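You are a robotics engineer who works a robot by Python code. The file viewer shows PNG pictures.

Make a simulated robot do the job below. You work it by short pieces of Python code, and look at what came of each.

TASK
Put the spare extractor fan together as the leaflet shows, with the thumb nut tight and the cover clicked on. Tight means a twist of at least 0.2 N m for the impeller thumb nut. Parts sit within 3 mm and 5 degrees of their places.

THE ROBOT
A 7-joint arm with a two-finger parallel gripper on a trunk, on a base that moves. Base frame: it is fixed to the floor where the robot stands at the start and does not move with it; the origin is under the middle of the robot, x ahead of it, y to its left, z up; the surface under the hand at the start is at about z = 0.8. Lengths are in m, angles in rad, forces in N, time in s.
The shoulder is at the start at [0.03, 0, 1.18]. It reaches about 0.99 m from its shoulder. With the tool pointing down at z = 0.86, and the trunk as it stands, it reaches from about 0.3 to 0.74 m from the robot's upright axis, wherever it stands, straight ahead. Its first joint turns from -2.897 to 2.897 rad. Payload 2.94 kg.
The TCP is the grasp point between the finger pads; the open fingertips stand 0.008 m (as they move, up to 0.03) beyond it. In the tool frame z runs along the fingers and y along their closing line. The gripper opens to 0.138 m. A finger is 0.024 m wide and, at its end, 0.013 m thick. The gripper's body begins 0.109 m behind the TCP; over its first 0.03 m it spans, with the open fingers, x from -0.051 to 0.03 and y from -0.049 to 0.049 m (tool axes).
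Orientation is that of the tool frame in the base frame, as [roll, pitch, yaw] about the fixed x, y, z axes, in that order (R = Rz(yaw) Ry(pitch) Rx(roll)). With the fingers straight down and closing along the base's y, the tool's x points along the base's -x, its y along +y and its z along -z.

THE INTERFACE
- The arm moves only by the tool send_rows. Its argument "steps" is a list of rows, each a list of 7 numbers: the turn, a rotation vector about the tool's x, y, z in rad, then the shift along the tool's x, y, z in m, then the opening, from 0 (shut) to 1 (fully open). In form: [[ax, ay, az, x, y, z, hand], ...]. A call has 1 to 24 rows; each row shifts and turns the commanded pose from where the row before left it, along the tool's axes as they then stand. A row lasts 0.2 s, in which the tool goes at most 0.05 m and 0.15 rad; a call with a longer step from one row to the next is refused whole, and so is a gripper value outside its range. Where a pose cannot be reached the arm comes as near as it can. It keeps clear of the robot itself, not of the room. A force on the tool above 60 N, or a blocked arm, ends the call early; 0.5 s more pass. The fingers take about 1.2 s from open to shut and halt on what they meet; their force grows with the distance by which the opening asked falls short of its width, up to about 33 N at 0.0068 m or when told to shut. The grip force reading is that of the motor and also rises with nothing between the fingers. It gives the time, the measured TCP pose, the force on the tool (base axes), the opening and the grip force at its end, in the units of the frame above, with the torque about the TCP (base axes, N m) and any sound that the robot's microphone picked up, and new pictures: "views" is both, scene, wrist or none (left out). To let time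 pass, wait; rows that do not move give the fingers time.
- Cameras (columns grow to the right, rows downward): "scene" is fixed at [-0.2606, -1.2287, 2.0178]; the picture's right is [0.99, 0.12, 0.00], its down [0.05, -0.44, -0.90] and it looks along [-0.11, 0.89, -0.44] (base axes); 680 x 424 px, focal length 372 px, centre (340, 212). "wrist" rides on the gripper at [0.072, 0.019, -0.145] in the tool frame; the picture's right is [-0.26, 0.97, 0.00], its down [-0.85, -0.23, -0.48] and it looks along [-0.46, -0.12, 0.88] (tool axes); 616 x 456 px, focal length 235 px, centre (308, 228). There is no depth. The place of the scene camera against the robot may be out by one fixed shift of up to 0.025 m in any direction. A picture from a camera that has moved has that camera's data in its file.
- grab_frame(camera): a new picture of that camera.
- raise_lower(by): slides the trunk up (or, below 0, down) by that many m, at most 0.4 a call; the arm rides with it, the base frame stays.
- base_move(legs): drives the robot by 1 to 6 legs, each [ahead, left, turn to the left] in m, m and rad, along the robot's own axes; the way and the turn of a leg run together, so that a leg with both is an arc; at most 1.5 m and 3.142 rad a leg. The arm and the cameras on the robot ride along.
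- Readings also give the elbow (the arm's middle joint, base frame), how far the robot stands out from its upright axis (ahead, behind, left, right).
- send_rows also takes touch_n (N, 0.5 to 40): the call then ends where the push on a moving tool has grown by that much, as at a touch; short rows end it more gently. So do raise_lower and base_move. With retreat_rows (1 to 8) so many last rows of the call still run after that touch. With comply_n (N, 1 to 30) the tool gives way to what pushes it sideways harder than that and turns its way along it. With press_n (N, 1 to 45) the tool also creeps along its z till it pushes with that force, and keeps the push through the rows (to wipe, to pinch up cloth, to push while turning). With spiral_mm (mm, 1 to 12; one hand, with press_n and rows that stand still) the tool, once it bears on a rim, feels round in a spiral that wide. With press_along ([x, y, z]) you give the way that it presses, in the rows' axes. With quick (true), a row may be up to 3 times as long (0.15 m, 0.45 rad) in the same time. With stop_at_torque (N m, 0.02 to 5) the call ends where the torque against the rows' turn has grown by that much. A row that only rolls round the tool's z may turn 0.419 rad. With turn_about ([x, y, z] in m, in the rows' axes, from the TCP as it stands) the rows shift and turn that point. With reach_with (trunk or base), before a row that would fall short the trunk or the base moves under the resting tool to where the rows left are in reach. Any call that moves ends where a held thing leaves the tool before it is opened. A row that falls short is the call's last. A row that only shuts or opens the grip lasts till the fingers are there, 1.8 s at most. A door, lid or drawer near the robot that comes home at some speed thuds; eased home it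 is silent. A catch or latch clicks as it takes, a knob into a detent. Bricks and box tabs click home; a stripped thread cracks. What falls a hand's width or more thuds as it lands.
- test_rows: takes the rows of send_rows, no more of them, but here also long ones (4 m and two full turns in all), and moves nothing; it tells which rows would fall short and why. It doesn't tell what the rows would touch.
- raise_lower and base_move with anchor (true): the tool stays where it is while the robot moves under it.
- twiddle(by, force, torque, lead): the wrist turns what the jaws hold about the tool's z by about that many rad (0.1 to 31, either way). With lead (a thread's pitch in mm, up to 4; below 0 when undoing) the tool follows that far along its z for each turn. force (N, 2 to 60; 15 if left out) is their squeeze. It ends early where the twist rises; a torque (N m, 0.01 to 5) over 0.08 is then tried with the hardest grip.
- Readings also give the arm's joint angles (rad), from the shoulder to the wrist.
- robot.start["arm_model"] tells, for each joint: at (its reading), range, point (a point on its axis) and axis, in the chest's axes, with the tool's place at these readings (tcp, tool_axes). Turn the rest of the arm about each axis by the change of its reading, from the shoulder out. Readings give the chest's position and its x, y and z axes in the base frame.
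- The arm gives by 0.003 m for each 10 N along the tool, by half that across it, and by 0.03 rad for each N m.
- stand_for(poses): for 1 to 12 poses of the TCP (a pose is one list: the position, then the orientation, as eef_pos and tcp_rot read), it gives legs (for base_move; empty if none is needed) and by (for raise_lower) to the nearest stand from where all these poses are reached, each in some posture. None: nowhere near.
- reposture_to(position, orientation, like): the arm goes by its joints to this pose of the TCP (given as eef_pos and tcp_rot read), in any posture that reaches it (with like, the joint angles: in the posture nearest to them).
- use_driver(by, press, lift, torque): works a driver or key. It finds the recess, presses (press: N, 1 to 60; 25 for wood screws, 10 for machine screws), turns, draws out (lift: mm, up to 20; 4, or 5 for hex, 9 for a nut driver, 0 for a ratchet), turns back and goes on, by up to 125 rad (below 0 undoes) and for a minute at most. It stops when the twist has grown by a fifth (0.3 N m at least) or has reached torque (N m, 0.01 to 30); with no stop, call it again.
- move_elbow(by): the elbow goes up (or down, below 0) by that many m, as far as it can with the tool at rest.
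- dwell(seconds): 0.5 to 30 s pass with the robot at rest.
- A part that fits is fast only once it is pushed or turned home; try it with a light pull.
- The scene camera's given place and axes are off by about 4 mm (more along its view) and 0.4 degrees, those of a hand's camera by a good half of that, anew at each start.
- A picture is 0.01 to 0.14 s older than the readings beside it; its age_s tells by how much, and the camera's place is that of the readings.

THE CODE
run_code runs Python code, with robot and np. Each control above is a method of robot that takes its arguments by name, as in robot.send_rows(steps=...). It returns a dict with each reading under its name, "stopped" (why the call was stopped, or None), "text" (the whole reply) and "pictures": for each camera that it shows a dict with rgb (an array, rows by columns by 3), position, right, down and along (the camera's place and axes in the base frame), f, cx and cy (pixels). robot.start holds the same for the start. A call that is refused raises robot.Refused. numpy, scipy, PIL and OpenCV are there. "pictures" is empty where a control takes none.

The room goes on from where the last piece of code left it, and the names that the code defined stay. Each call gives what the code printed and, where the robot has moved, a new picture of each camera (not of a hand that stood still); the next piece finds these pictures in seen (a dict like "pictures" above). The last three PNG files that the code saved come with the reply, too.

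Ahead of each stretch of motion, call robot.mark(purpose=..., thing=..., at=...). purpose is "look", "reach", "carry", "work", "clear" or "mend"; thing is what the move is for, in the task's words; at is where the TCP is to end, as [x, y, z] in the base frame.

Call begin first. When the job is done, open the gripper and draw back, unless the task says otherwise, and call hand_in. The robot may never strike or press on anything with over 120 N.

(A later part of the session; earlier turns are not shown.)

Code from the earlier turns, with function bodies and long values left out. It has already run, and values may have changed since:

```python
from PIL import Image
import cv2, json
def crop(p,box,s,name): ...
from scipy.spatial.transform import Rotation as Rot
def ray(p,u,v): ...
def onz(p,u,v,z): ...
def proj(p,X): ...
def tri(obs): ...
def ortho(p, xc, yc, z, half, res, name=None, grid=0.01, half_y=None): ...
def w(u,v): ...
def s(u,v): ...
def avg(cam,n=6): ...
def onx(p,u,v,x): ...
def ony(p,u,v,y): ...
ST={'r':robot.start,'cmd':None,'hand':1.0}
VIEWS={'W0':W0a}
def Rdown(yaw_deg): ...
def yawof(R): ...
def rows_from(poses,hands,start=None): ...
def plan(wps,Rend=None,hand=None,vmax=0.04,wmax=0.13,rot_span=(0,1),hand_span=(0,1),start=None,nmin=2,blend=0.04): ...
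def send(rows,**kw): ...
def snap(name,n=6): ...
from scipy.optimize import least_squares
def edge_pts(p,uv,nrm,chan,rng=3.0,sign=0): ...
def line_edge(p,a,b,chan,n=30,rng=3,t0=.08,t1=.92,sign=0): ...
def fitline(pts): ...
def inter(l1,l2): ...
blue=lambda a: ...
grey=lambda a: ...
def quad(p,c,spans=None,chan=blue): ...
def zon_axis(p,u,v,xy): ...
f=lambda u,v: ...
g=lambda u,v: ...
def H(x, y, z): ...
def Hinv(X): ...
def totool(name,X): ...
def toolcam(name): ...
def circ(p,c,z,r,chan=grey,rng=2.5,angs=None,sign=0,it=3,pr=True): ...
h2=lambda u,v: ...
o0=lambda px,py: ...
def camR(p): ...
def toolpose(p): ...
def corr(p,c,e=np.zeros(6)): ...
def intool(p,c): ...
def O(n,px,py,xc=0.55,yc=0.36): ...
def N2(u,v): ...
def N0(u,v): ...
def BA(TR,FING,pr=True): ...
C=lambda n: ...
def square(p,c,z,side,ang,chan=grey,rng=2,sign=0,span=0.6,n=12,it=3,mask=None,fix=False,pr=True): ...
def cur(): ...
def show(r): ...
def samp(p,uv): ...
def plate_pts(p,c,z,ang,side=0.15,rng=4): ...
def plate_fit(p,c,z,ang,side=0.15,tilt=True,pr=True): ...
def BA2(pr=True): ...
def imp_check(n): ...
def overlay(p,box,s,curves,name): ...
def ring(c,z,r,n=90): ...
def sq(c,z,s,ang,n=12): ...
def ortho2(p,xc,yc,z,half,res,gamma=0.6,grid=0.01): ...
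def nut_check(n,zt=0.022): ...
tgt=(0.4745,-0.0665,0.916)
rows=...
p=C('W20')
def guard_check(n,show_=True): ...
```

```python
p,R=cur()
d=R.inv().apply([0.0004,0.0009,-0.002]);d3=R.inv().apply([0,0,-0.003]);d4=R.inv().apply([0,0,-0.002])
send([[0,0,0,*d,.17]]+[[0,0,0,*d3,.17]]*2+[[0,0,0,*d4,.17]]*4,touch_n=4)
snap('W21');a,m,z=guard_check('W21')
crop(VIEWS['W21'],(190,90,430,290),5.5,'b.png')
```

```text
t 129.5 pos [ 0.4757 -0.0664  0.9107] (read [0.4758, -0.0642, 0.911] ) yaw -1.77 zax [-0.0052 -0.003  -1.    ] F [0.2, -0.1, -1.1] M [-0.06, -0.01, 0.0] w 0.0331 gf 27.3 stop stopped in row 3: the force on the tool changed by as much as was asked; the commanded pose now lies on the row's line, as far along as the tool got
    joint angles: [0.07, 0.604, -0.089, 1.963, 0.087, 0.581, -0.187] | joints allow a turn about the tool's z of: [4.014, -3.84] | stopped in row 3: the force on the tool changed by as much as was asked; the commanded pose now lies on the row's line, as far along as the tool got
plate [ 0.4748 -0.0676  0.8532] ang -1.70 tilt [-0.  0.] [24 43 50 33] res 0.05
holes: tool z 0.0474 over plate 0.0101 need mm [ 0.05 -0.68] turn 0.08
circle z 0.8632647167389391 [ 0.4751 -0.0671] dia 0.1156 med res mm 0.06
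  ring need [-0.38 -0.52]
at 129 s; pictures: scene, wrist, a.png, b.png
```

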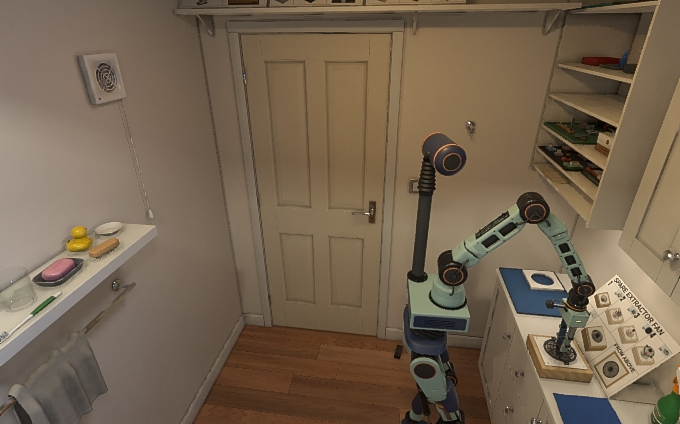

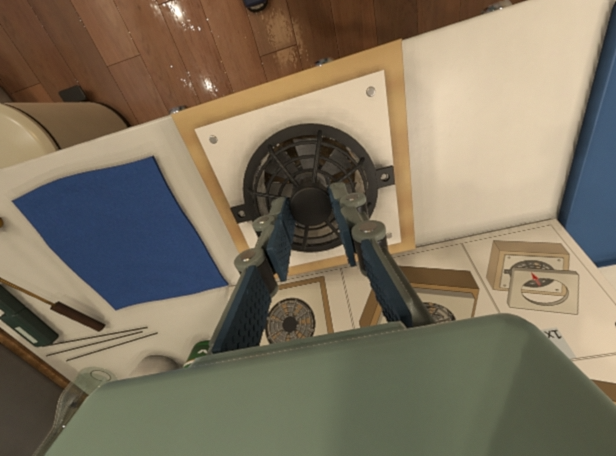

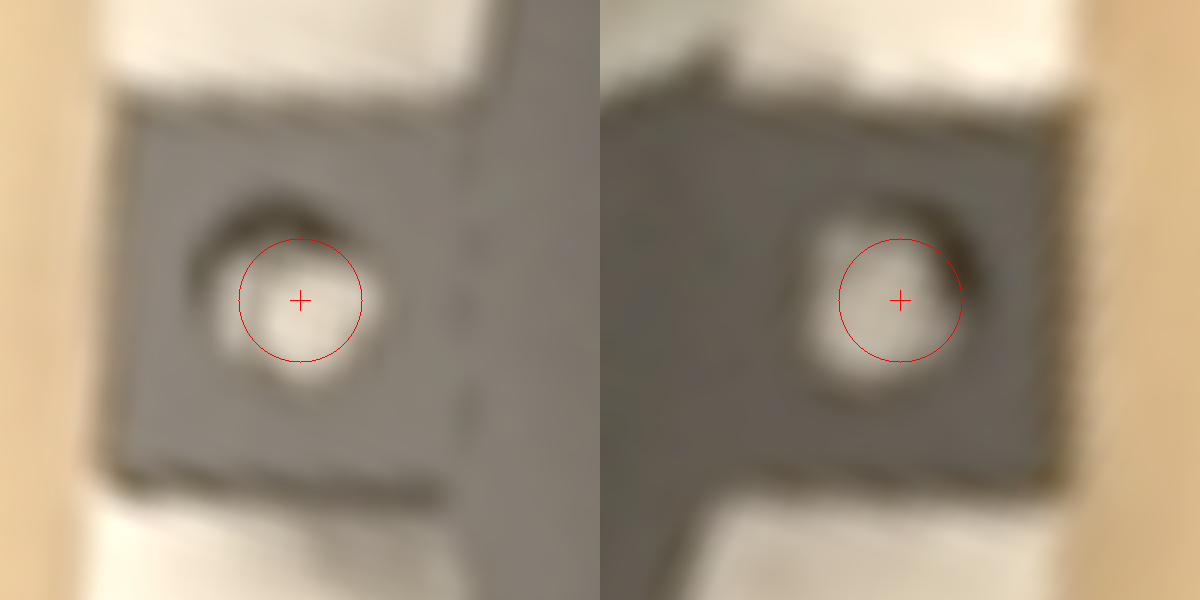

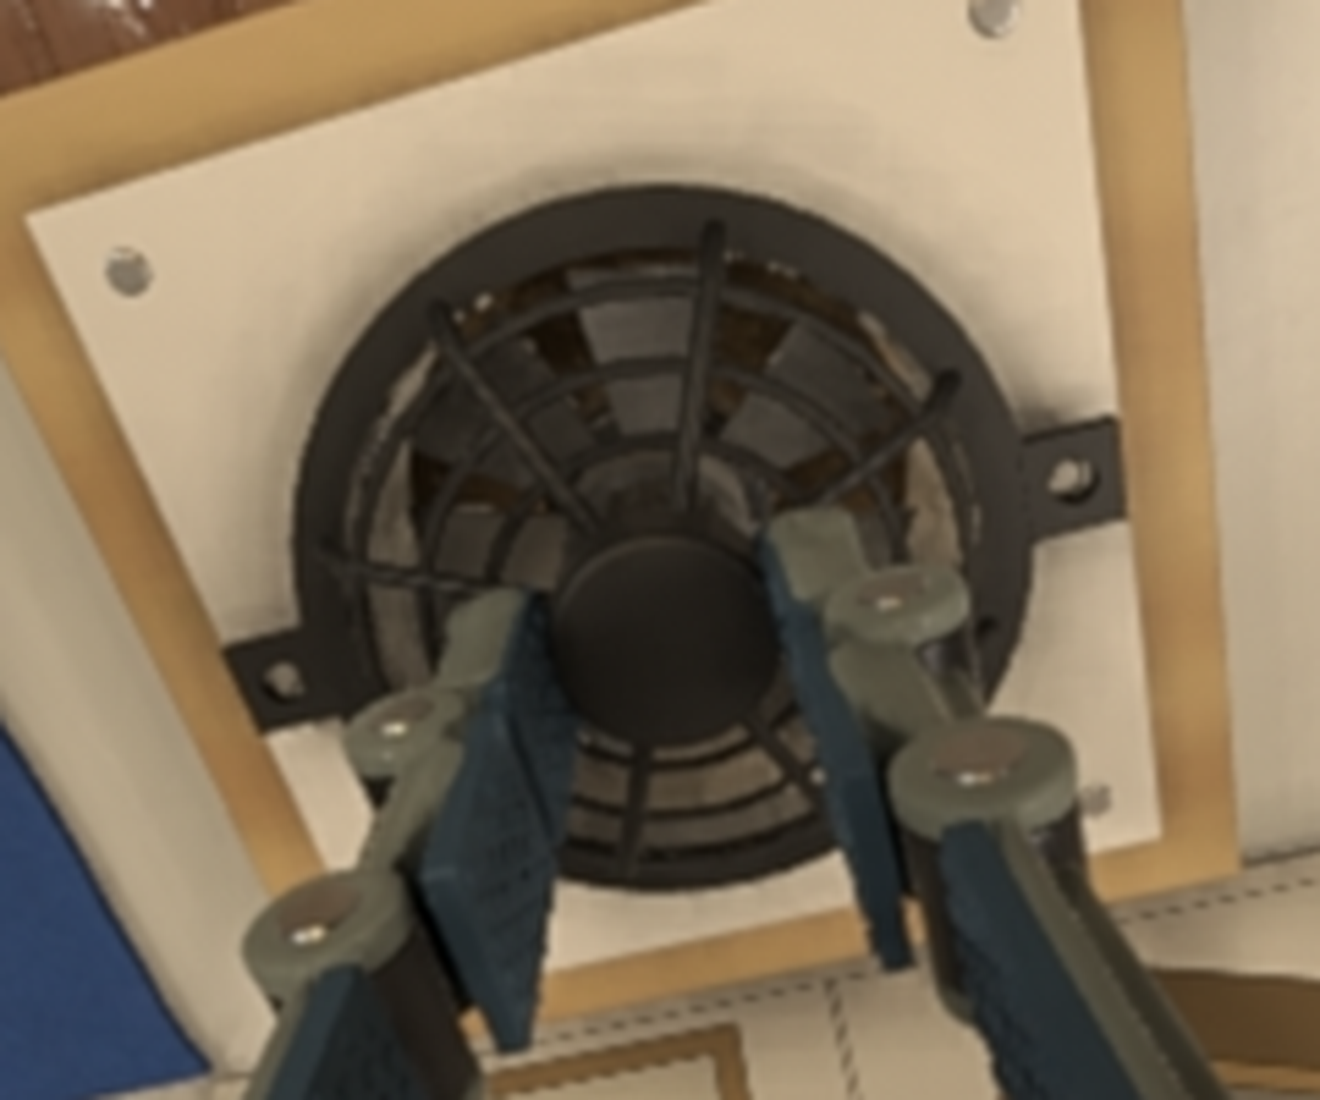

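```python
p,R=cur()
d=R.inv().apply([-0.0003,-0.0008,0])
send([[0,0,0,*d,.17]]+[[0,0,0,0,0,0,.17]]*7,press_n=5)
snap('W22');a,m,z=guard_check('W22')
crop(VIEWS['W22'],(190,90,430,290),5.5,'b.png')
```

```text
t 131.2 pos [ 0.4757 -0.0651  0.9043] (read [0.476, -0.0662, 0.9047] ) yaw -1.71 zax [-0.0028  0.0039 -1.    ] F [-1.3, -0.8, 4.6] M [0.24, -0.04, 0.03] w 0.0331 gf 27.3 stop None
    mean force: [-0.49, -0.41, 2.09] | joint angles: [0.084, 0.621, -0.079, 1.962, 0.096, 0.565, -0.199] | joints allow a turn about the tool's z of: [4.014, -3.84]
plate [ 0.4747 -0.0659  0.8538] ang -1.75 tilt [-0.  0.] [26 49 50 34] res 0.05
holes: tool z 0.0476 over plate 0.0030 need mm [-0.15 -0.78] turn 0.12
circle z 0.8567712523118296 [ 0.4753 -0.0653] dia 0.1157 med res mm 0.07
  ring need [-0.64 -0.53]
at 131 s; pictures: scene, wrist, a.png, b.png
```

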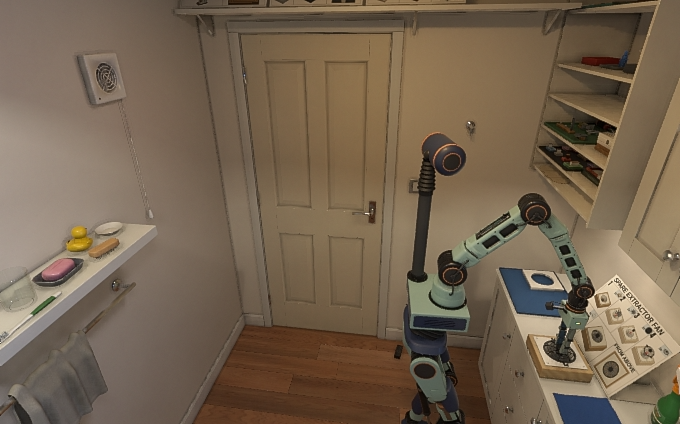

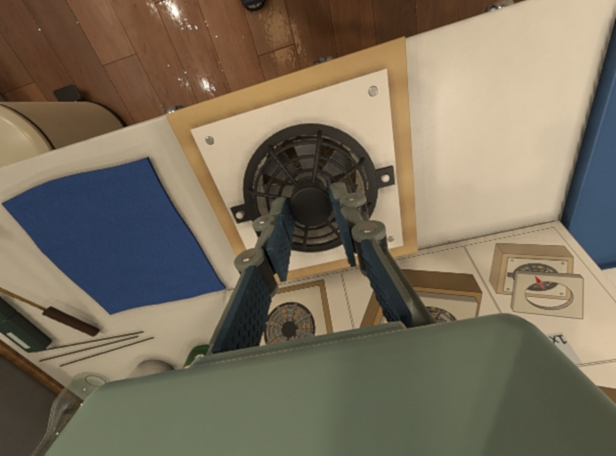

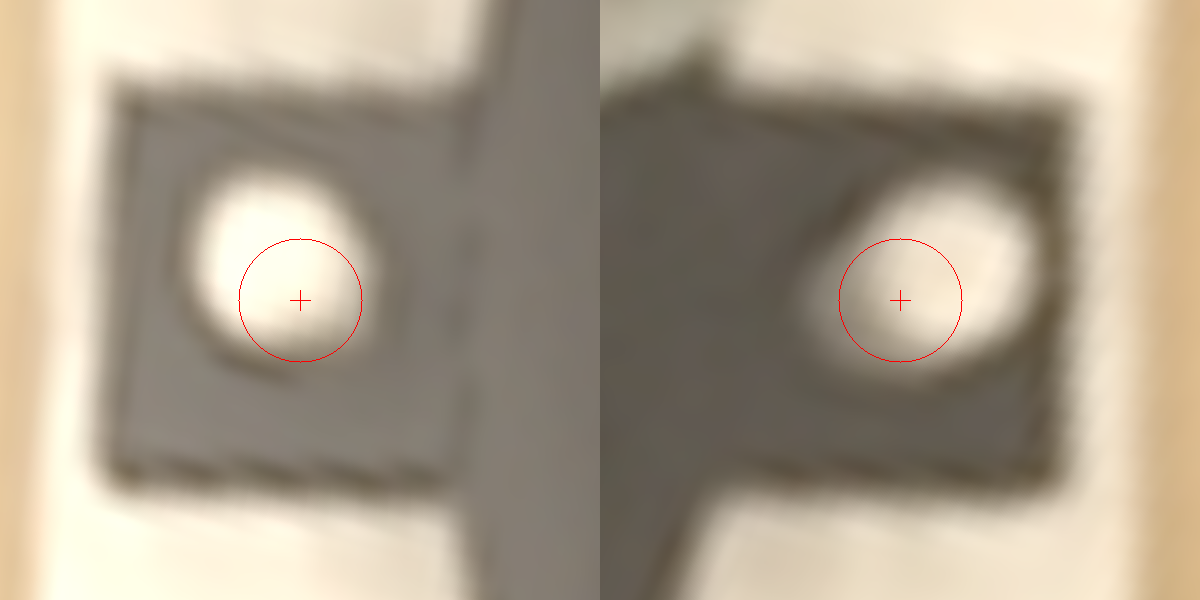

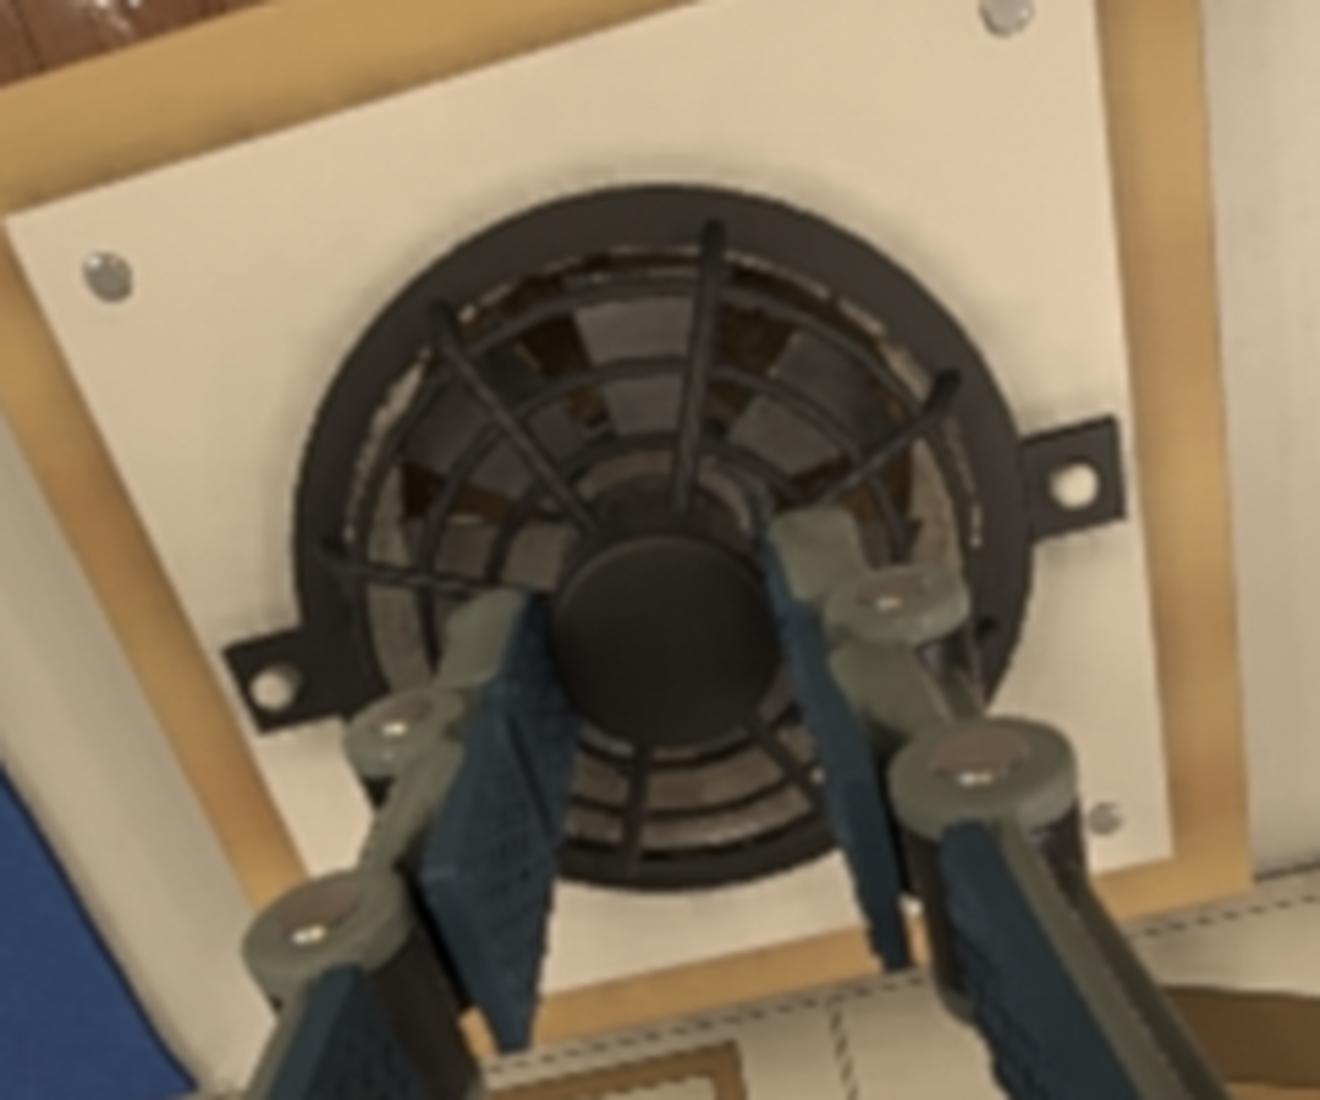

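```python
ims=[ortho2(C(n),0.612,0.482,0.820,0.1,0.0003,gamma=1.1,grid=0.02) for n in('W17','W18','W3','W10')]
Image.fromarray(np.vstack([np.hstack(ims[:2]),np.hstack(ims[2:])])).save('b.png')
red=lambda a:a[...,0]
for z in (0.817,0.820,0.823):
    print(z)
    circ(C('W2'),(0.614,0.4785),z,0.055,chan=red,angs=np.r_[140:290:4],sign=1,rng=3)
    circ(C('W9'),(0.614,0.4785),z,0.055,chan=red,angs=np.r_[100:150:3,215:260:3],sign=1,rng=3)
    circ(C('W17'),(0.614,0.4785),z,0.055,chan=red,angs=np.r_[-140:-10:4],sign=1,rng=3)
    circ(C('W18'),(0.614,0.4785),z,0.055,chan=red,angs=np.r_[-140:-20:4],sign=1,rng=3)
crop(VIEWS['W18'],(0,0,300,200),4.5,'c.png')
```

```text
0.817
circle z 0.817 [0.6172 0.4798] dia 0.1117 med res mm 0.10
circle z 0.817 [0.6161 0.4794] dia 0.1119 med res mm 0.05
circle z 0.817 [0.6122 0.4783] dia 0.1132 med res mm 0.06
circle z 0.817 [0.6119 0.4787] dia 0.1131 med res mm 0.18
0.82
circle z 0.82 [0.6141 0.4787] dia 0.1102 med res mm 0.10
circle z 0.82 [0.6128 0.4801] dia 0.1102 med res mm 0.05
circle z 0.82 [0.613  0.4751] dia 0.1091 med res mm 0.07
circle z 0.82 [0.6151 0.4724] dia 0.1024 med res mm 0.38
0.823
circle z 0.823 [0.611  0.4776] dia 0.1086 med res mm 0.10
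circle z 0.823 [0.6096 0.4809] dia 0.1085 med res mm 0.05
circle z 0.823 [0.6124 0.4823] dia 0.1172 med res mm 0.39
circle z 0.823 [0.6141 0.4784] dia 0.1101 med res mm 0.03
at 131 s; pictures: b.png, c.png
```

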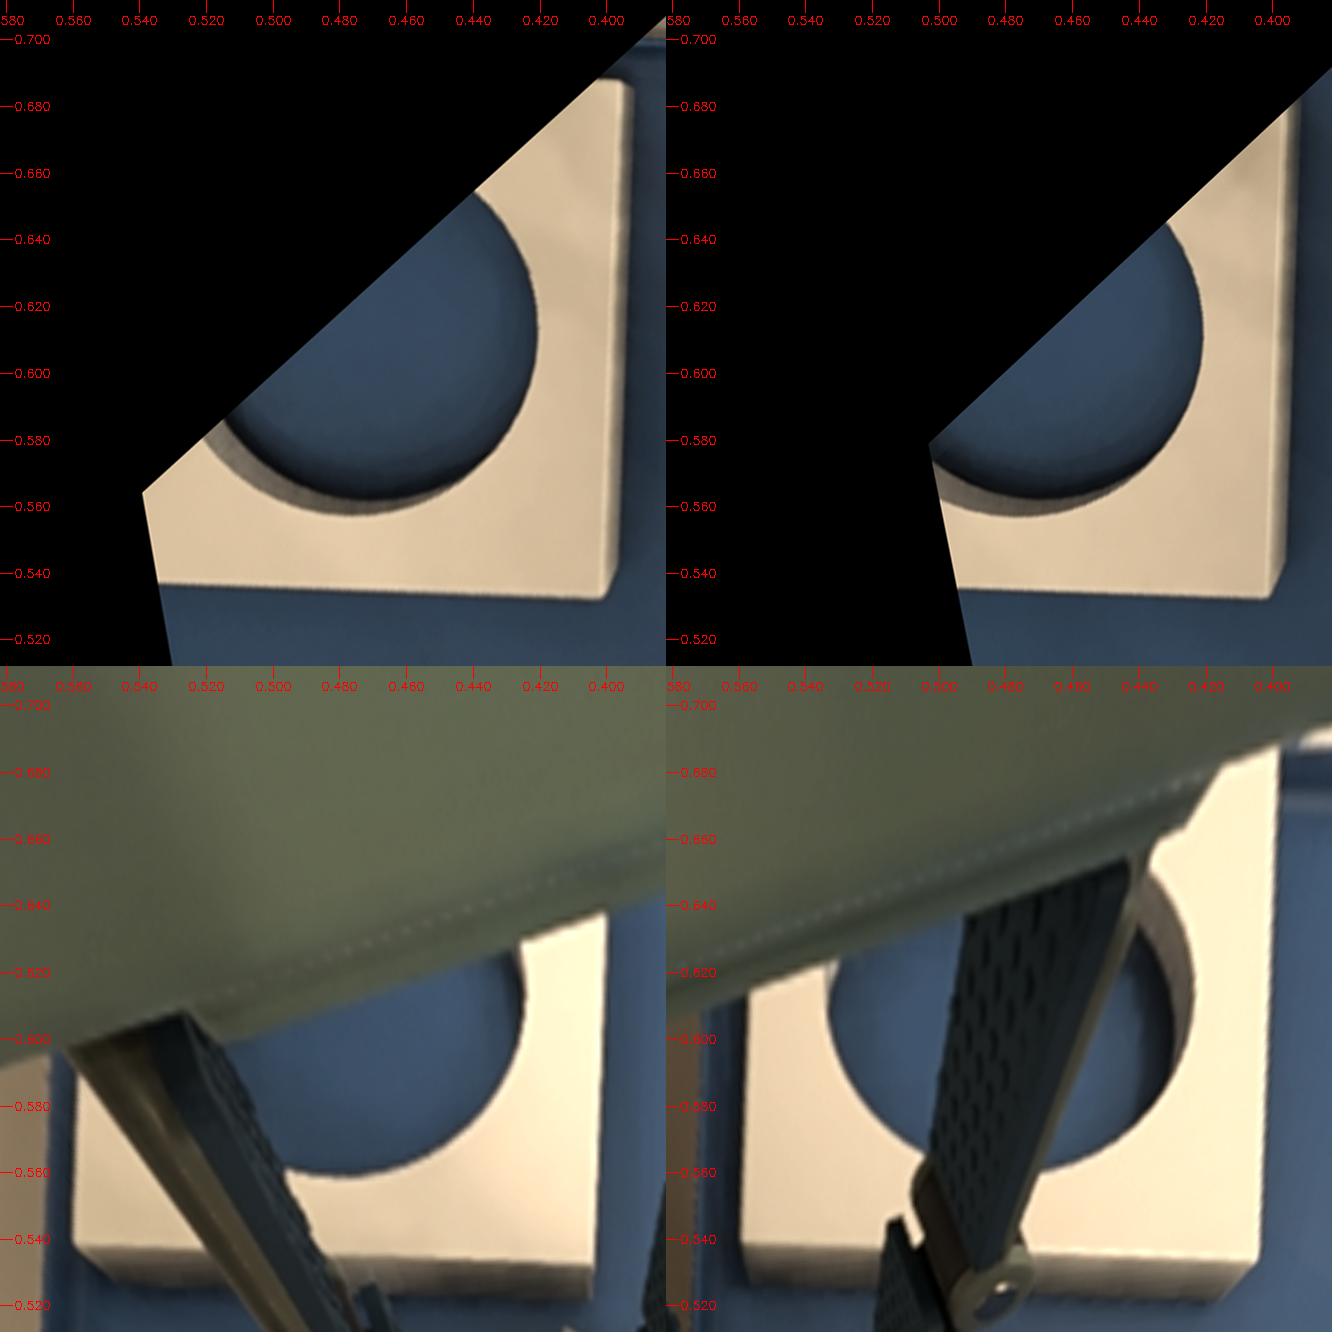

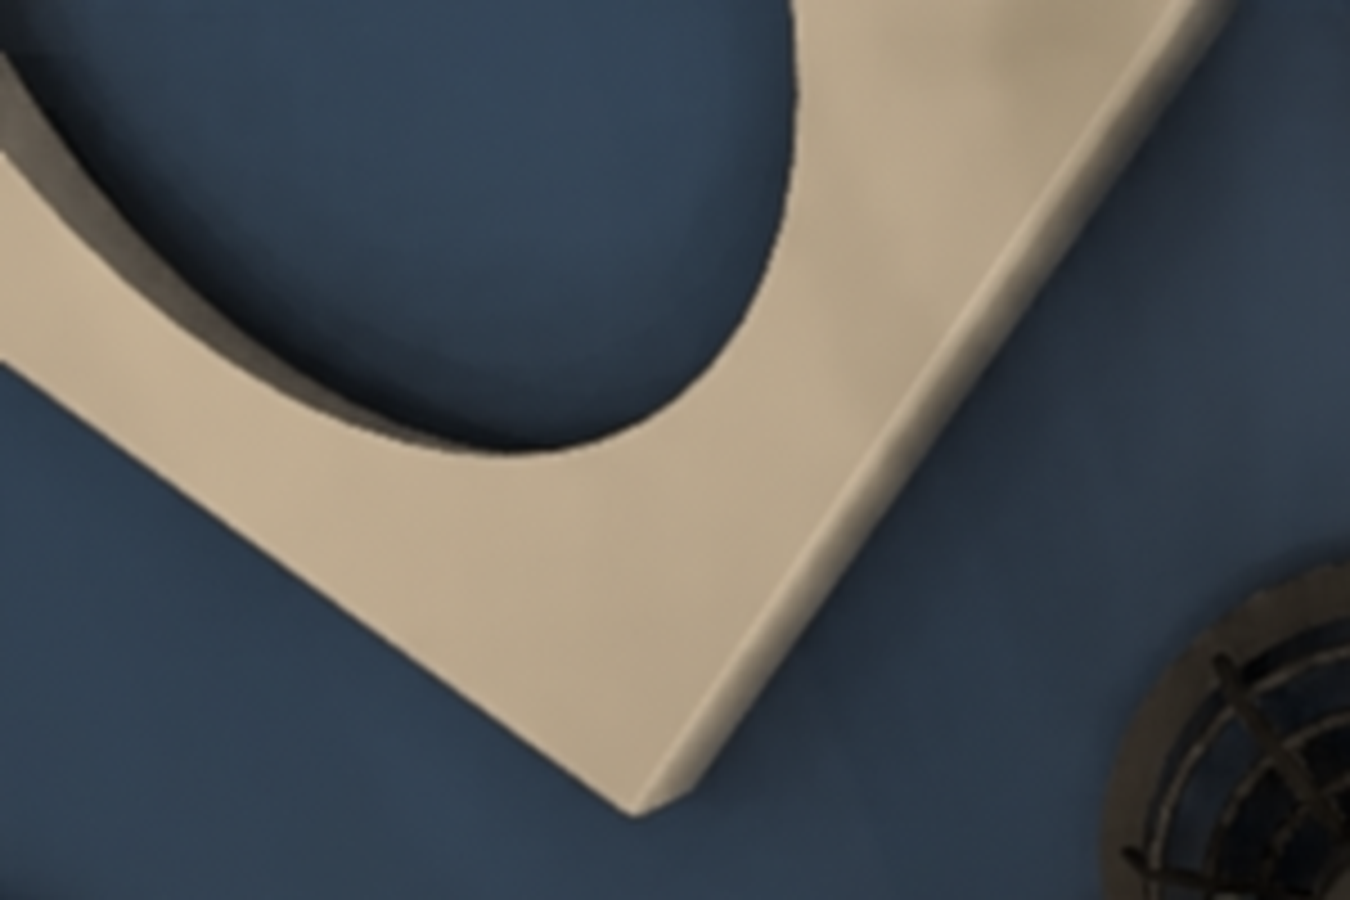

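```python
CC=np.array([0.6135,0.478]);ca=np.radians(-1.8)
G=CC-0.0658*np.array([-np.sin(ca),np.cos(ca)]);print(G)
tgt=(G[0],G[1],0.872)
p0,R0=cur()
rows=plan([(0.4757,-0.065,0.945),(0.53,0.2,0.935),(G[0],G[1]-0.005,0.91),tgt],Rdown(-1.8),hand=0.32,vmax=0.045,blend=0.06)
tt=robot.test_rows(steps=rows+[[0,0,0,0,0,0.03,0.3]]);print(len(rows),tt['text'])
if 'every row' in tt['text']:
    robot.mark(purpose='clear',thing='guard',at=[0.4757,-0.065,0.94])
    send([[0,0,0,0,0,-0.0015,.25],[0,0,0,0,0,0,.32]])
    snap('W23')
    robot.mark(purpose='reach',thing='cover',at=[G[0],G[1],0.8445])
    rows=plan([(0.4757,-0.065,0.945),(0.53,0.2,0.935),(G[0],G[1]-0.005,0.91),tgt],Rdown(-1.8),hand=0.32,vmax=0.045,blend=0.06)
    send(rows);snap('W24');p=C('W24')
    Image.fromarray(ortho2(p,0.612,0.47,0.8195,0.1,0.0002,gamma=1.1,grid=0.02)).save('a.png')
    crop(VIEWS['W23'],(190,90,430,290),5.5,'b.png')
```

```text
[0.61143317 0.41223247]
15 would fall short: row 16 (row 16: the arm is stretched; short by 0.01 m and 0.0 rad; the last pose is in reach with the trunk moved by -0.05 m; with reach_with the robot looks for a place from which the rows are in reach)
at 131 s; pictures: scene, wrist
```

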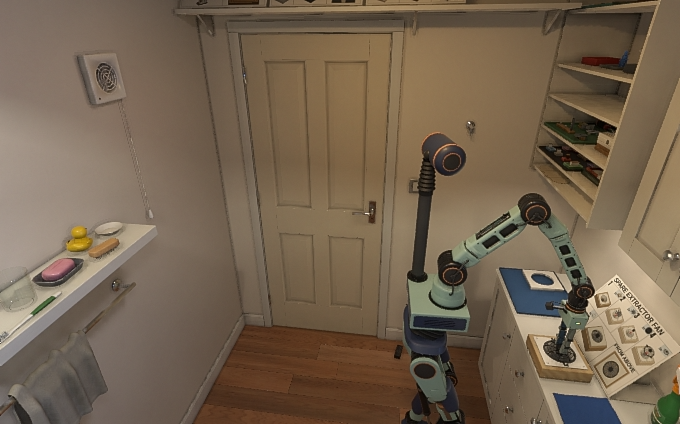

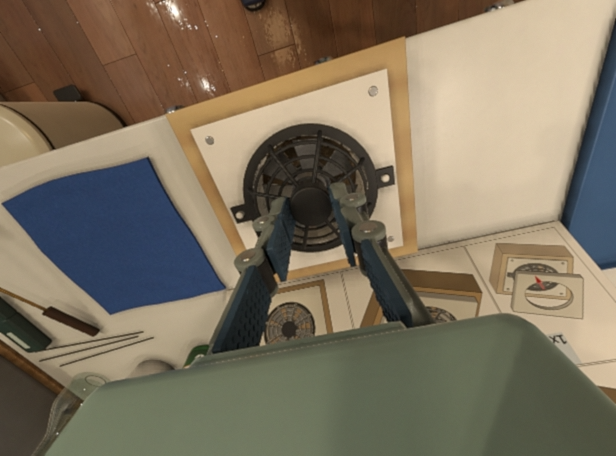

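```python
G=CC-0.0658*np.array([np.cos(ca),np.sin(ca)]);print(G)
for yw in (88.2,-91.8):
    rows=plan([(0.4757,-0.065,0.945),(G[0]-0.005,G[1]-0.03,0.925),(G[0],G[1],0.872)],Rdown(yw),hand=0.32,vmax=0.045,blend=0.06,rot_span=(0.1,0.9))
    tt=robot.test_rows(steps=rows+[[0,0,0,0,0,0.03,0.3]]);print(yw,len(rows),tt['text'])
    tt=robot.test_rows(steps=rows+[[0,0,0,0,0,0.04,0.3]]);print(yw,len(rows),tt['text'])
```

```text
[0.54773247 0.48006683]
88.2 17 every row is in reach
88.2 17 every row is in reach
-91.8 17 every row is in reach
-91.8 17 every row is in reach
at 131 s; pictures: scene, wrist
```

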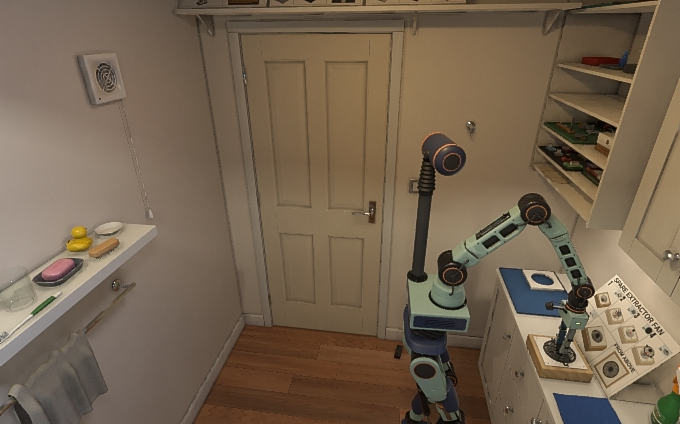

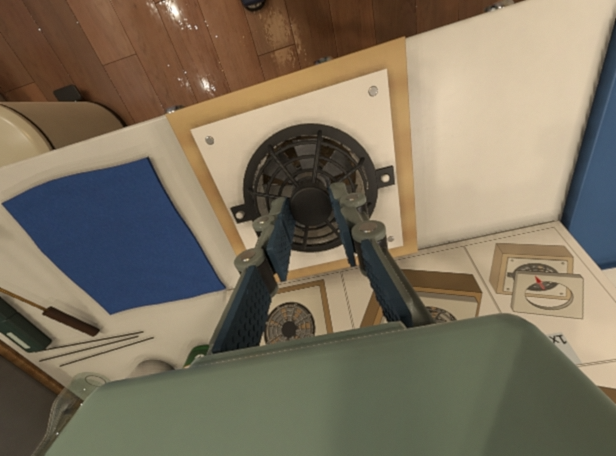

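```python
robot.mark(purpose='clear',thing='guard',at=[0.4757,-0.065,0.94])
send([[0,0,0,0,0,-0.0015,.25],[0,0,0,0,0,0,.32]])
snap('W23')
robot.mark(purpose='reach',thing='cover',at=[G[0],G[1],0.8445])
rows=plan([(0.4757,-0.065,0.95),(G[0]-0.003,G[1]-0.02,0.92),(G[0],G[1],0.872)],Rdown(88.2),hand=0.32,vmax=0.045,blend=0.05,rot_span=(0.1,0.9))
send(rows);snap('W24');p=C('W24')
Image.fromarray(ortho2(p,0.612,0.478,0.8195,0.1,0.0002,gamma=1.1,grid=0.02)).save('a.png')
crop(VIEWS['W23'],(190,90,430,290),5.5,'b.png')
```

```text
t 132.0 pos [ 0.4743 -0.0653  0.9041] (read [0.4758, -0.0648, 0.9033] ) yaw -1.60 zax [-1.8e-03 -6.0e-04 -1.0e+00] F [-0.2, -0.4, 0.1] M [0.0, -0.01, -0.04] w 0.0434 gf 0.2 stop None
    joint angles: [0.077, 0.618, -0.084, 1.969, 0.091, 0.557, -0.194] | joints allow a turn about the tool's z of: [4.014, -3.84]
t 135.9 pos [0.5497 0.4799 0.872 ] (read [0.5508, 0.4796, 0.872] ) yaw 87.88 zax [ 6.e-04 -6.e-04 -1.e+00] F [0.0, 0.3, -0.6] M [0.03, 0.02, -0.01] w 0.0434 gf 0.1 stop None
    joint angles: [-0.689, 1.435, 0.283, 0.4, -0.288, 1.323, -0.733] | joints allow a turn about the tool's z of: [3.84, -2.269]
at 136 s; pictures: scene, wrist, a.png, b.png
```

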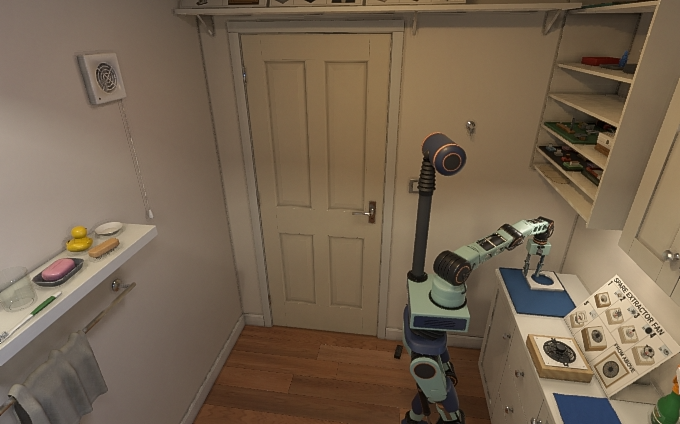

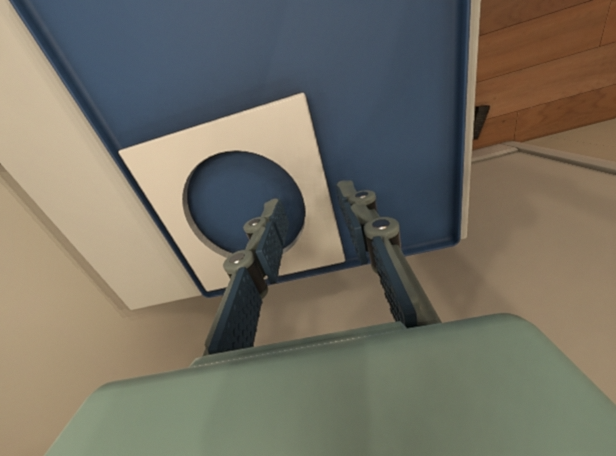

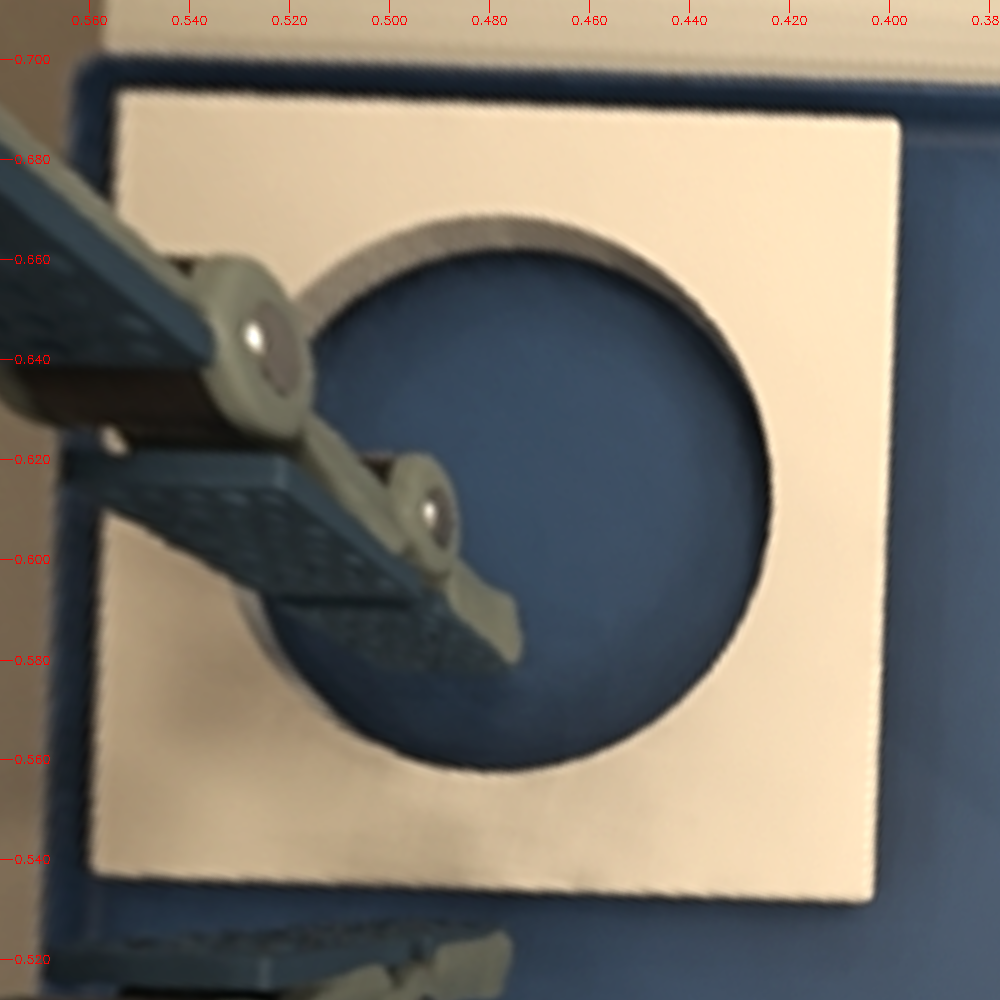

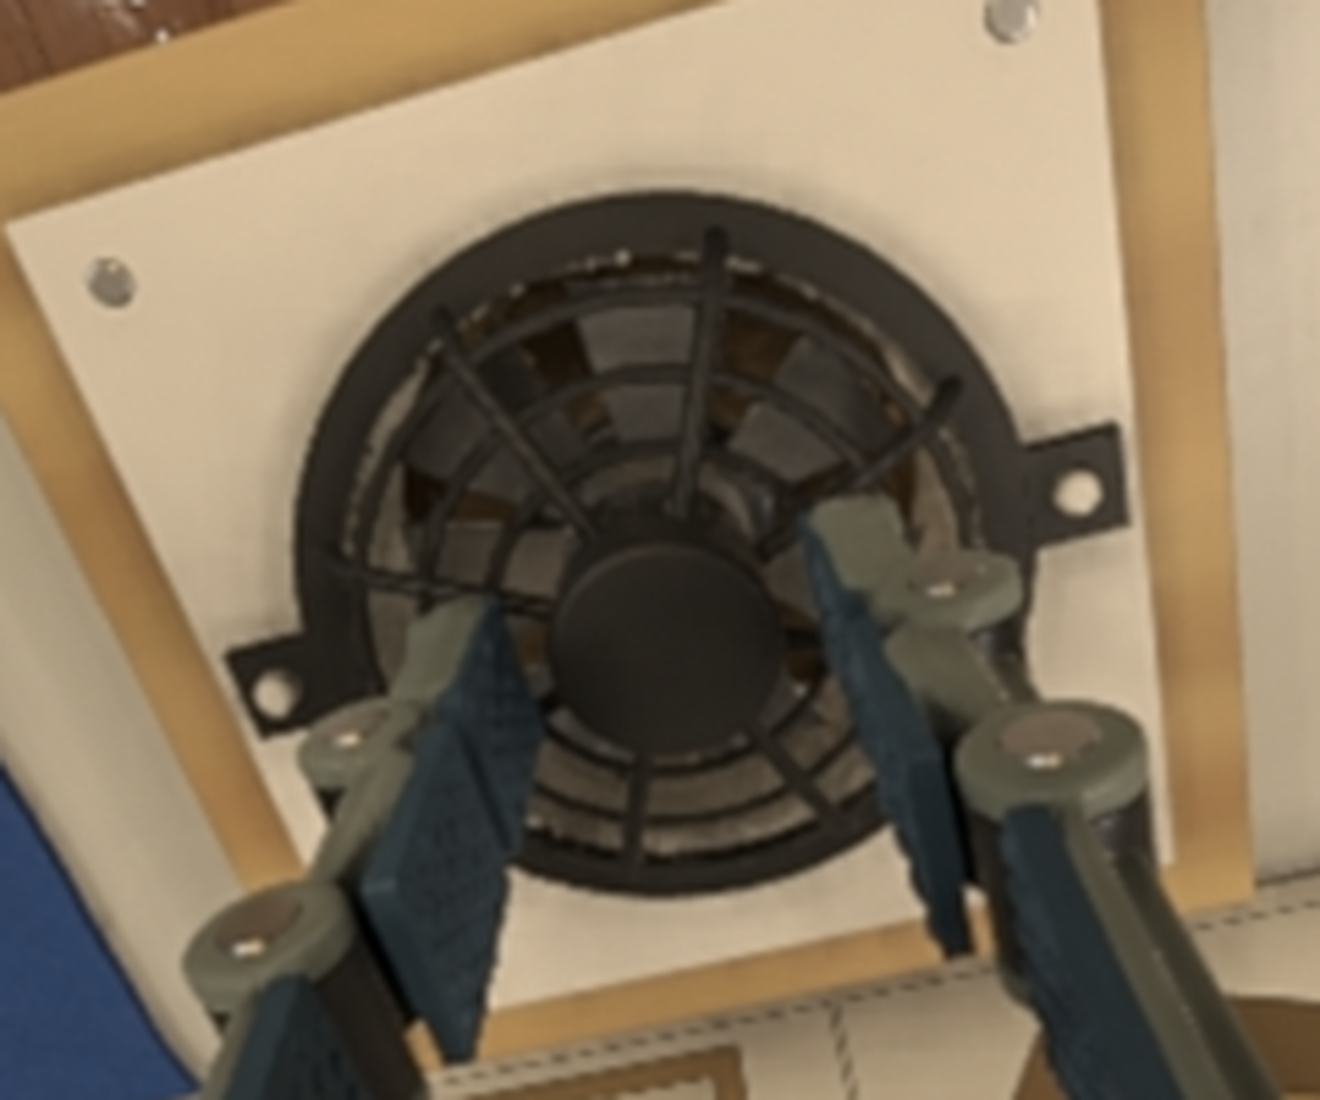

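```python
def sq_pts(p,a,side,chan,sign,okf,rng,n=60,span=.92,dz=(0,0,0,0)):
    Rm=(Rot.from_rotvec([a[4],a[5],0])*Rot.from_euler('z',a[3]));out=[];K=[]
    for j in range(4):
        b=j*np.pi/2;N=Rm.apply([np.cos(b),np.sin(b),0]);T=Rm.apply([-np.sin(b),np.cos(b),0])
        X=a[:3]+Rm.apply([0,0,dz[j]])+N*side/2+np.linspace(-span,span,n)[:,None]*T*side/2
        uv=proj(p,X);Tt=proj(p,X+1e-4*T)-uv;nr=np.stack([Tt[:,1],-Tt[:,0]],1);nr/=np.linalg.norm(nr,axis=1)[:,None]
        nr*=np.sign(((proj(p,X+1e-4*N)-uv)*nr).sum(1))[:,None]
        pts,st=edge_pts(p,uv,nr,chan,rng,sign)
        ok=okf(samp(p,pts-2.5*nr),samp(p,pts+2.5*nr),j)&(uv[:,0]>4)&(uv[:,0]<611)&(uv[:,1]>4)&(uv[:,1]<451)
        out+=list(pts[ok]);K+=[j]*ok.sum()
    return np.array(out),np.array(K)
def sq_fit(p,a,side,chan,sign,okf,tilt=True,fixz=False,rng=4,tag='',dz=(0,0,0,0),pr=True):
    a=np.array(a,float);z0=a[2];t0=a[4:].copy();dz=np.array(dz)
    for it in range(3):
        uv,K=sq_pts(p,a,side,chan,sign,okf,rng if it==0 else 2.2,dz=dz)
        D=np.array([ray(p,*u)[1] for u in uv]);o=p['position']
        def res(q):
            Rm=(Rot.from_rotvec([q[4],q[5],0])*Rot.from_euler('z',q[3])).as_matrix()
            ol=(o-q[:3])@Rm;dl=D@Rm;Y=ol+dl*((dz[K]-ol[2])/dl[:,2])[:,None]
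            return np.r_[(Y[:,0]*np.cos(K*np.pi/2)+Y[:,1]*np.sin(K*np.pi/2)-side/2)*1000,(q[4:]-t0)*(0 if tilt else 1e5),(q[2]-z0)*(1e6 if fixz else 0)]
        so=least_squares(res,a,loss='cauchy',f_scale=.15,x_scale=1e-3);a=so.x
    if pr: print(tag,np.round(a[:3],4),'ang %.2f tilt'%np.degrees(a[3]),np.round(np.degrees(a[4:]),2),np.bincount(K,minlength=4),'res %.2f'%np.median(np.abs(so.fun)))
    ST['uv']=uv
    return a
ok_cov=lambda i,o,j:(i[:,0]>130)&(i[:,0]/i[:,1]>1.05)&(o[:,0]<90)&(o[:,2]>=o[:,0])
for side in (0.156,0.157,0.158):
    cv_=sq_fit(C('W24'),[0.613,0.479,0.8195,np.radians(-2),0,0],side,red,-1,ok_cov,tag='cover %.3f'%side)
circ(C('W24'),cv_,0.8195,0.055,chan=red,angs=np.r_[140:290:4],sign=1)
ok_wood=lambda i,o,j:(i[:,2]/i[:,0]<0.62)&(i[:,0]>110)&(i[:,1]/i[:,0]<0.88)&(i[:,1]/i[:,0]>0.68)&(o[:,2]/o[:,0]>0.68)&(o[:,0]>110)
for n in('W5','W6','W16','W15'):
    a=plate_fit(C(n),(0.4745,-0.066),0.854,-2,tilt=False)
    wv=sq_fit(C(n),a+[0,0,-0.004,0,0,0],0.18,blue,1,ok_wood,tilt=False,tag=' wood');print('   diff mm',np.round((wv-a)[:3]*1e3,2),round(np.degrees(wv[3]-a[3]),2))
```

```text
cover 0.156 [0.6122 0.4785 0.8206] ang -2.06 tilt [ 0.06 -0.13] [60 33 60 60] res 0.04
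cover 0.157 [0.6127 0.479  0.8193] ang -2.06 tilt [ 0.06 -0.13] [60 33 60 60] res 0.04
cover 0.158 [0.6133 0.4794 0.818 ] ang -2.06 tilt [ 0.06 -0.13] [60 33 60 60] res 0.04
circle z 0.8195 [0.6127 0.4788] dia 0.1103 med res mm 0.08
plate [ 0.4743 -0.0661  0.8549] ang -1.78 tilt [0. 0.] [25 50 50 40] res 0.03
 wood [ 0.4762 -0.0661  0.8509] ang -1.81 tilt [ 0. -0.] [17 60  1 47] res 0.08
   diff mm [ 1.89 -0.01 -4.01] -0.03
plate [ 0.4753 -0.0654  0.8531] ang -1.69 tilt [-0.  0.] [28 50 50 37] res 0.04
 wood [ 0.478  -0.0655  0.8492] ang -1.74 tilt [0. 0.] [24 59  0 45] res 0.07
   diff mm [ 2.67 -0.04 -3.96] -0.05
plate [ 0.4734 -0.067   0.8537] ang -1.80 tilt [-0. -0.] [50 41 33 40] res 0.05
 wood [ 0.4736 -0.0671  0.8498] ang -1.79 tilt [-0. -0.] [60 49  0 50] res 0.07
   diff mm [ 0.16 -0.08 -3.85] 0.01
plate [ 0.4733 -0.0652  0.8534] ang -1.77 tilt [0. 0.] [50 33 37 50] res 0.03
 wood [ 0.4734 -0.0653  0.8493] ang -1.77 tilt [0. 0.] [59 33  0 51] res 0.03
   diff mm [ 0.16 -0.06 -4.03] 0.01
at 136 s; pictures: none, as the robot has not moved
```

```python
tgt=(0.5466,0.4814,0.8443)
rows=plan([(0.5466,0.4814,0.858),tgt],Rdown(87.94),hand=0.28,vmax=0.010,blend=0.02)
print(len(rows),robot.test_rows(steps=rows)['text']);r=send(rows)
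snap('W25')
cv_=sq_fit(C('W25'),[0.6127,0.479,0.8193,np.radians(-2.06),0,0],0.157,red,-1,ok_cov,tag='cover')
tp,Rt=toolpose(VIEWS['W25']);print('cover centre in tool',np.round(Rt.inv().apply(cv_[:3]-tp),4))
crop(VIEWS['W25'],(230,130,410,290),6,'a.png')
```

```text
4 every row is in reach
t 137.2 pos [0.5481 0.4805 0.8437] (read [0.5475, 0.4815, 0.8442] ) yaw 87.86 zax [-1.7e-03 -5.0e-04 -1.0e+00] F [0.0, 0.4, 0.4] M [-0.01, -0.01, 0.02] w 0.0384 gf 0.1 stop None
    joint angles: [-0.693, 1.473, 0.279, 0.4, -0.29, 1.286, -0.73] | joints allow a turn about the tool's z of: [3.84, -2.269]
cover [0.6144 0.479  0.8181] ang -2.07 tilt [ 0.05 -0.07] [60 37 60 60] res 0.05
cover centre in tool [-0.001  -0.0663  0.0255]
at 137 s; pictures: scene, wrist, a.png
```

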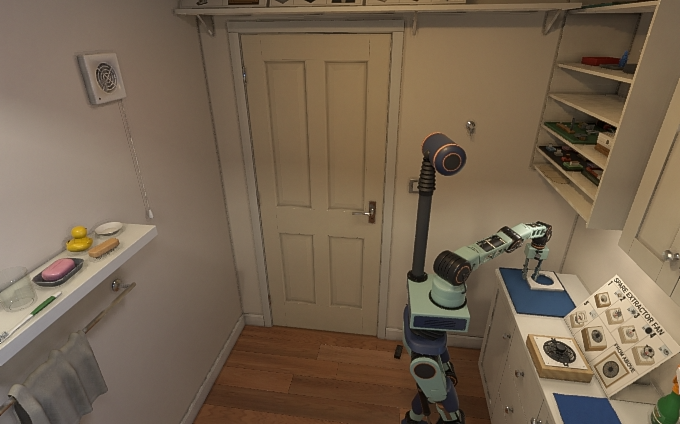

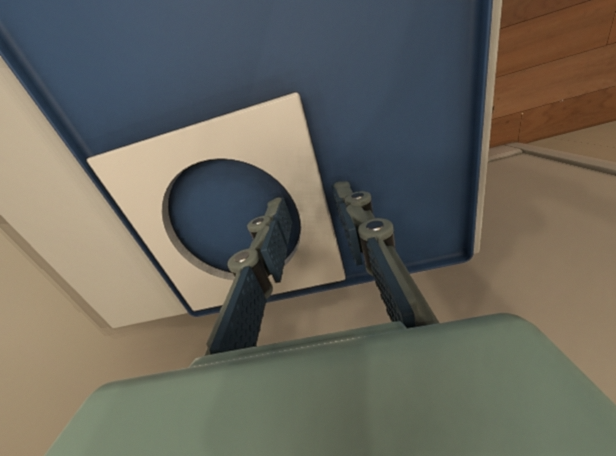

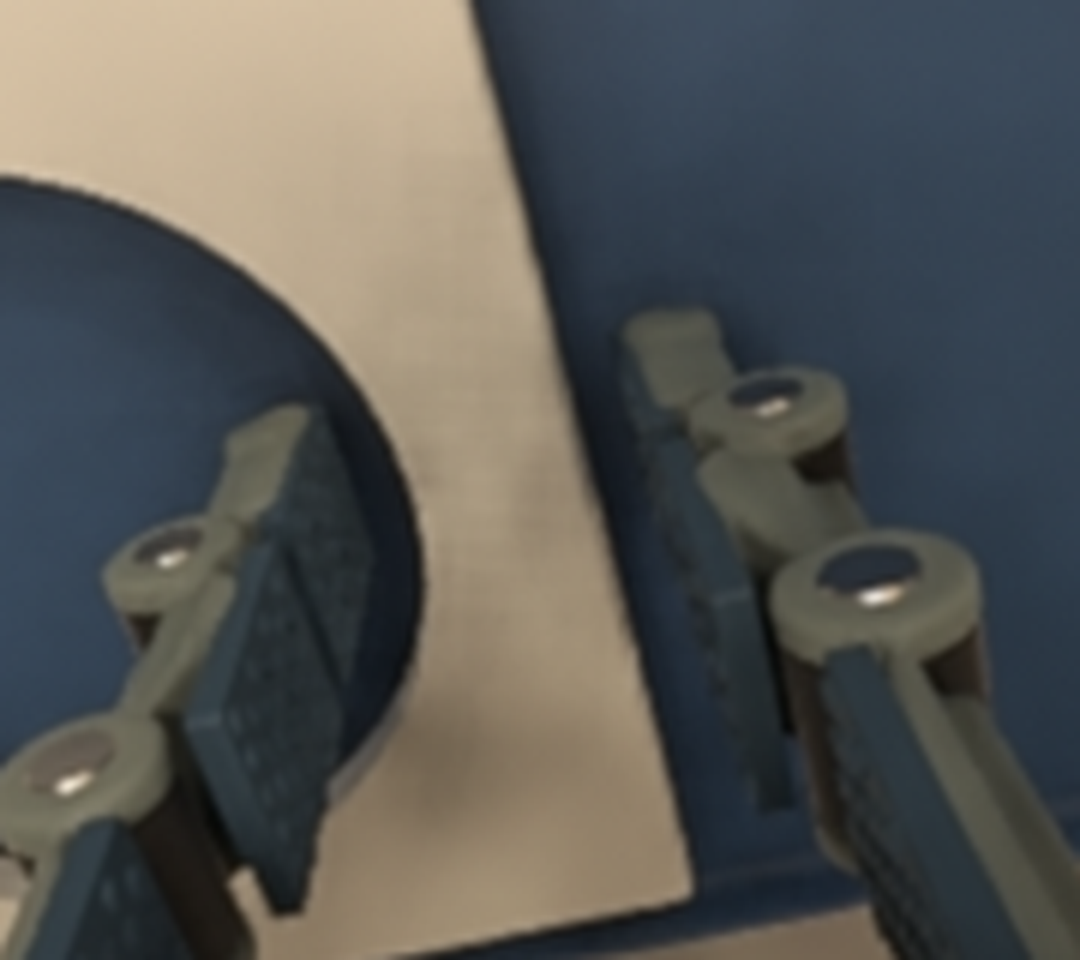

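```python
send([[0,0,0,-0.0007,0,0.0008,0.25],[0,0,0,0,0,0,0.10],[0,0,0,0,0,0,0.10]])
snap('W26')
cv_=sq_fit(C('W26'),cv_,0.157,red,-1,ok_cov,tag='cover')
tp,Rt=toolpose(VIEWS['W26']);print('cover centre in tool',np.round(Rt.inv().apply(cv_[:3]-tp),4))
robot.mark(purpose='carry',thing='cover',at=[0.4085,-0.0645,0.896])
p,R=cur()
rows=plan([p+[-0.003,-0.003,0.025]],R,vmax=0.010)
send(rows)
snap('W27')
cv_=sq_fit(C('W27'),cv_+[-0.003,-0.003,0.025,0,0,0],0.157,red,-1,ok_cov,tag='cover')
tp,Rt=toolpose(VIEWS['W27']);print('cover centre in tool',np.round(Rt.inv().apply(cv_[:3]-tp),4))
crop(VIEWS['W27'],(230,130,410,290),6,'a.png')
```

```text
t 138.1 pos [0.5472 0.4813 0.8438] (read [0.5482, 0.4807, 0.8433] ) yaw 87.83 zax [ 0.0021 -0.001  -1.    ] F [-0.3, -0.1, 0.7] M [0.0, 0.01, -0.01] w 0.0241 gf 29.4 stop None
    mean force: [0.17, -0.25, 0.63] | joint angles: [-0.696, 1.48, 0.279, 0.386, -0.288, 1.292, -0.73] | joints allow a turn about the tool's z of: [3.84, -2.269]
cover [0.6141 0.4795 0.8188] ang -2.02 tilt [-0.05 -0.18] [60 35 48 60] res 0.05
cover centre in tool [-0.0008 -0.0668  0.0251]
t 139.3 pos [0.5446 0.4789 0.8702] (read [0.5442, 0.4794, 0.8688] ) yaw 87.88 zax [-0.0018 -0.0017 -1.    ] F [-0.2, -0.2, -0.6] M [-0.04, 0.03, 0.0] w 0.0241 gf 29.5 stop None
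    joint angles: [-0.682, 1.389, 0.279, 0.501, -0.286, 1.271, -0.714] | joints allow a turn about the tool's z of: [3.84, -2.269]
Traceback (most recent call last):
  File "code46", line 11, in <module>
    cv_=sq_fit(C('W27'),cv_+[-0.003,-0.003,0.025,0,0,0],0.157,red,-1,ok_cov,tag='cover')
  File "code44", line 22, in sq_fit
    so=least_squares(res,a,loss='cauchy',f_scale=.15,x_scale=1e-3);a=so.x
  File "code44", line 20, in res
    ol=(o-q[:3])@Rm;dl=D@Rm;Y=ol+dl*((dz[K]-ol[2])/dl[:,2])[:,None]
                       ~^~~
ValueError: matmul: Input operand 1 has a mismatch in its core dimension 0, with gufunc signature (n?,k),(k,m?)->(n?,m?) (size 3 is different from 0)
at 139 s; pictures: scene, wrist
```

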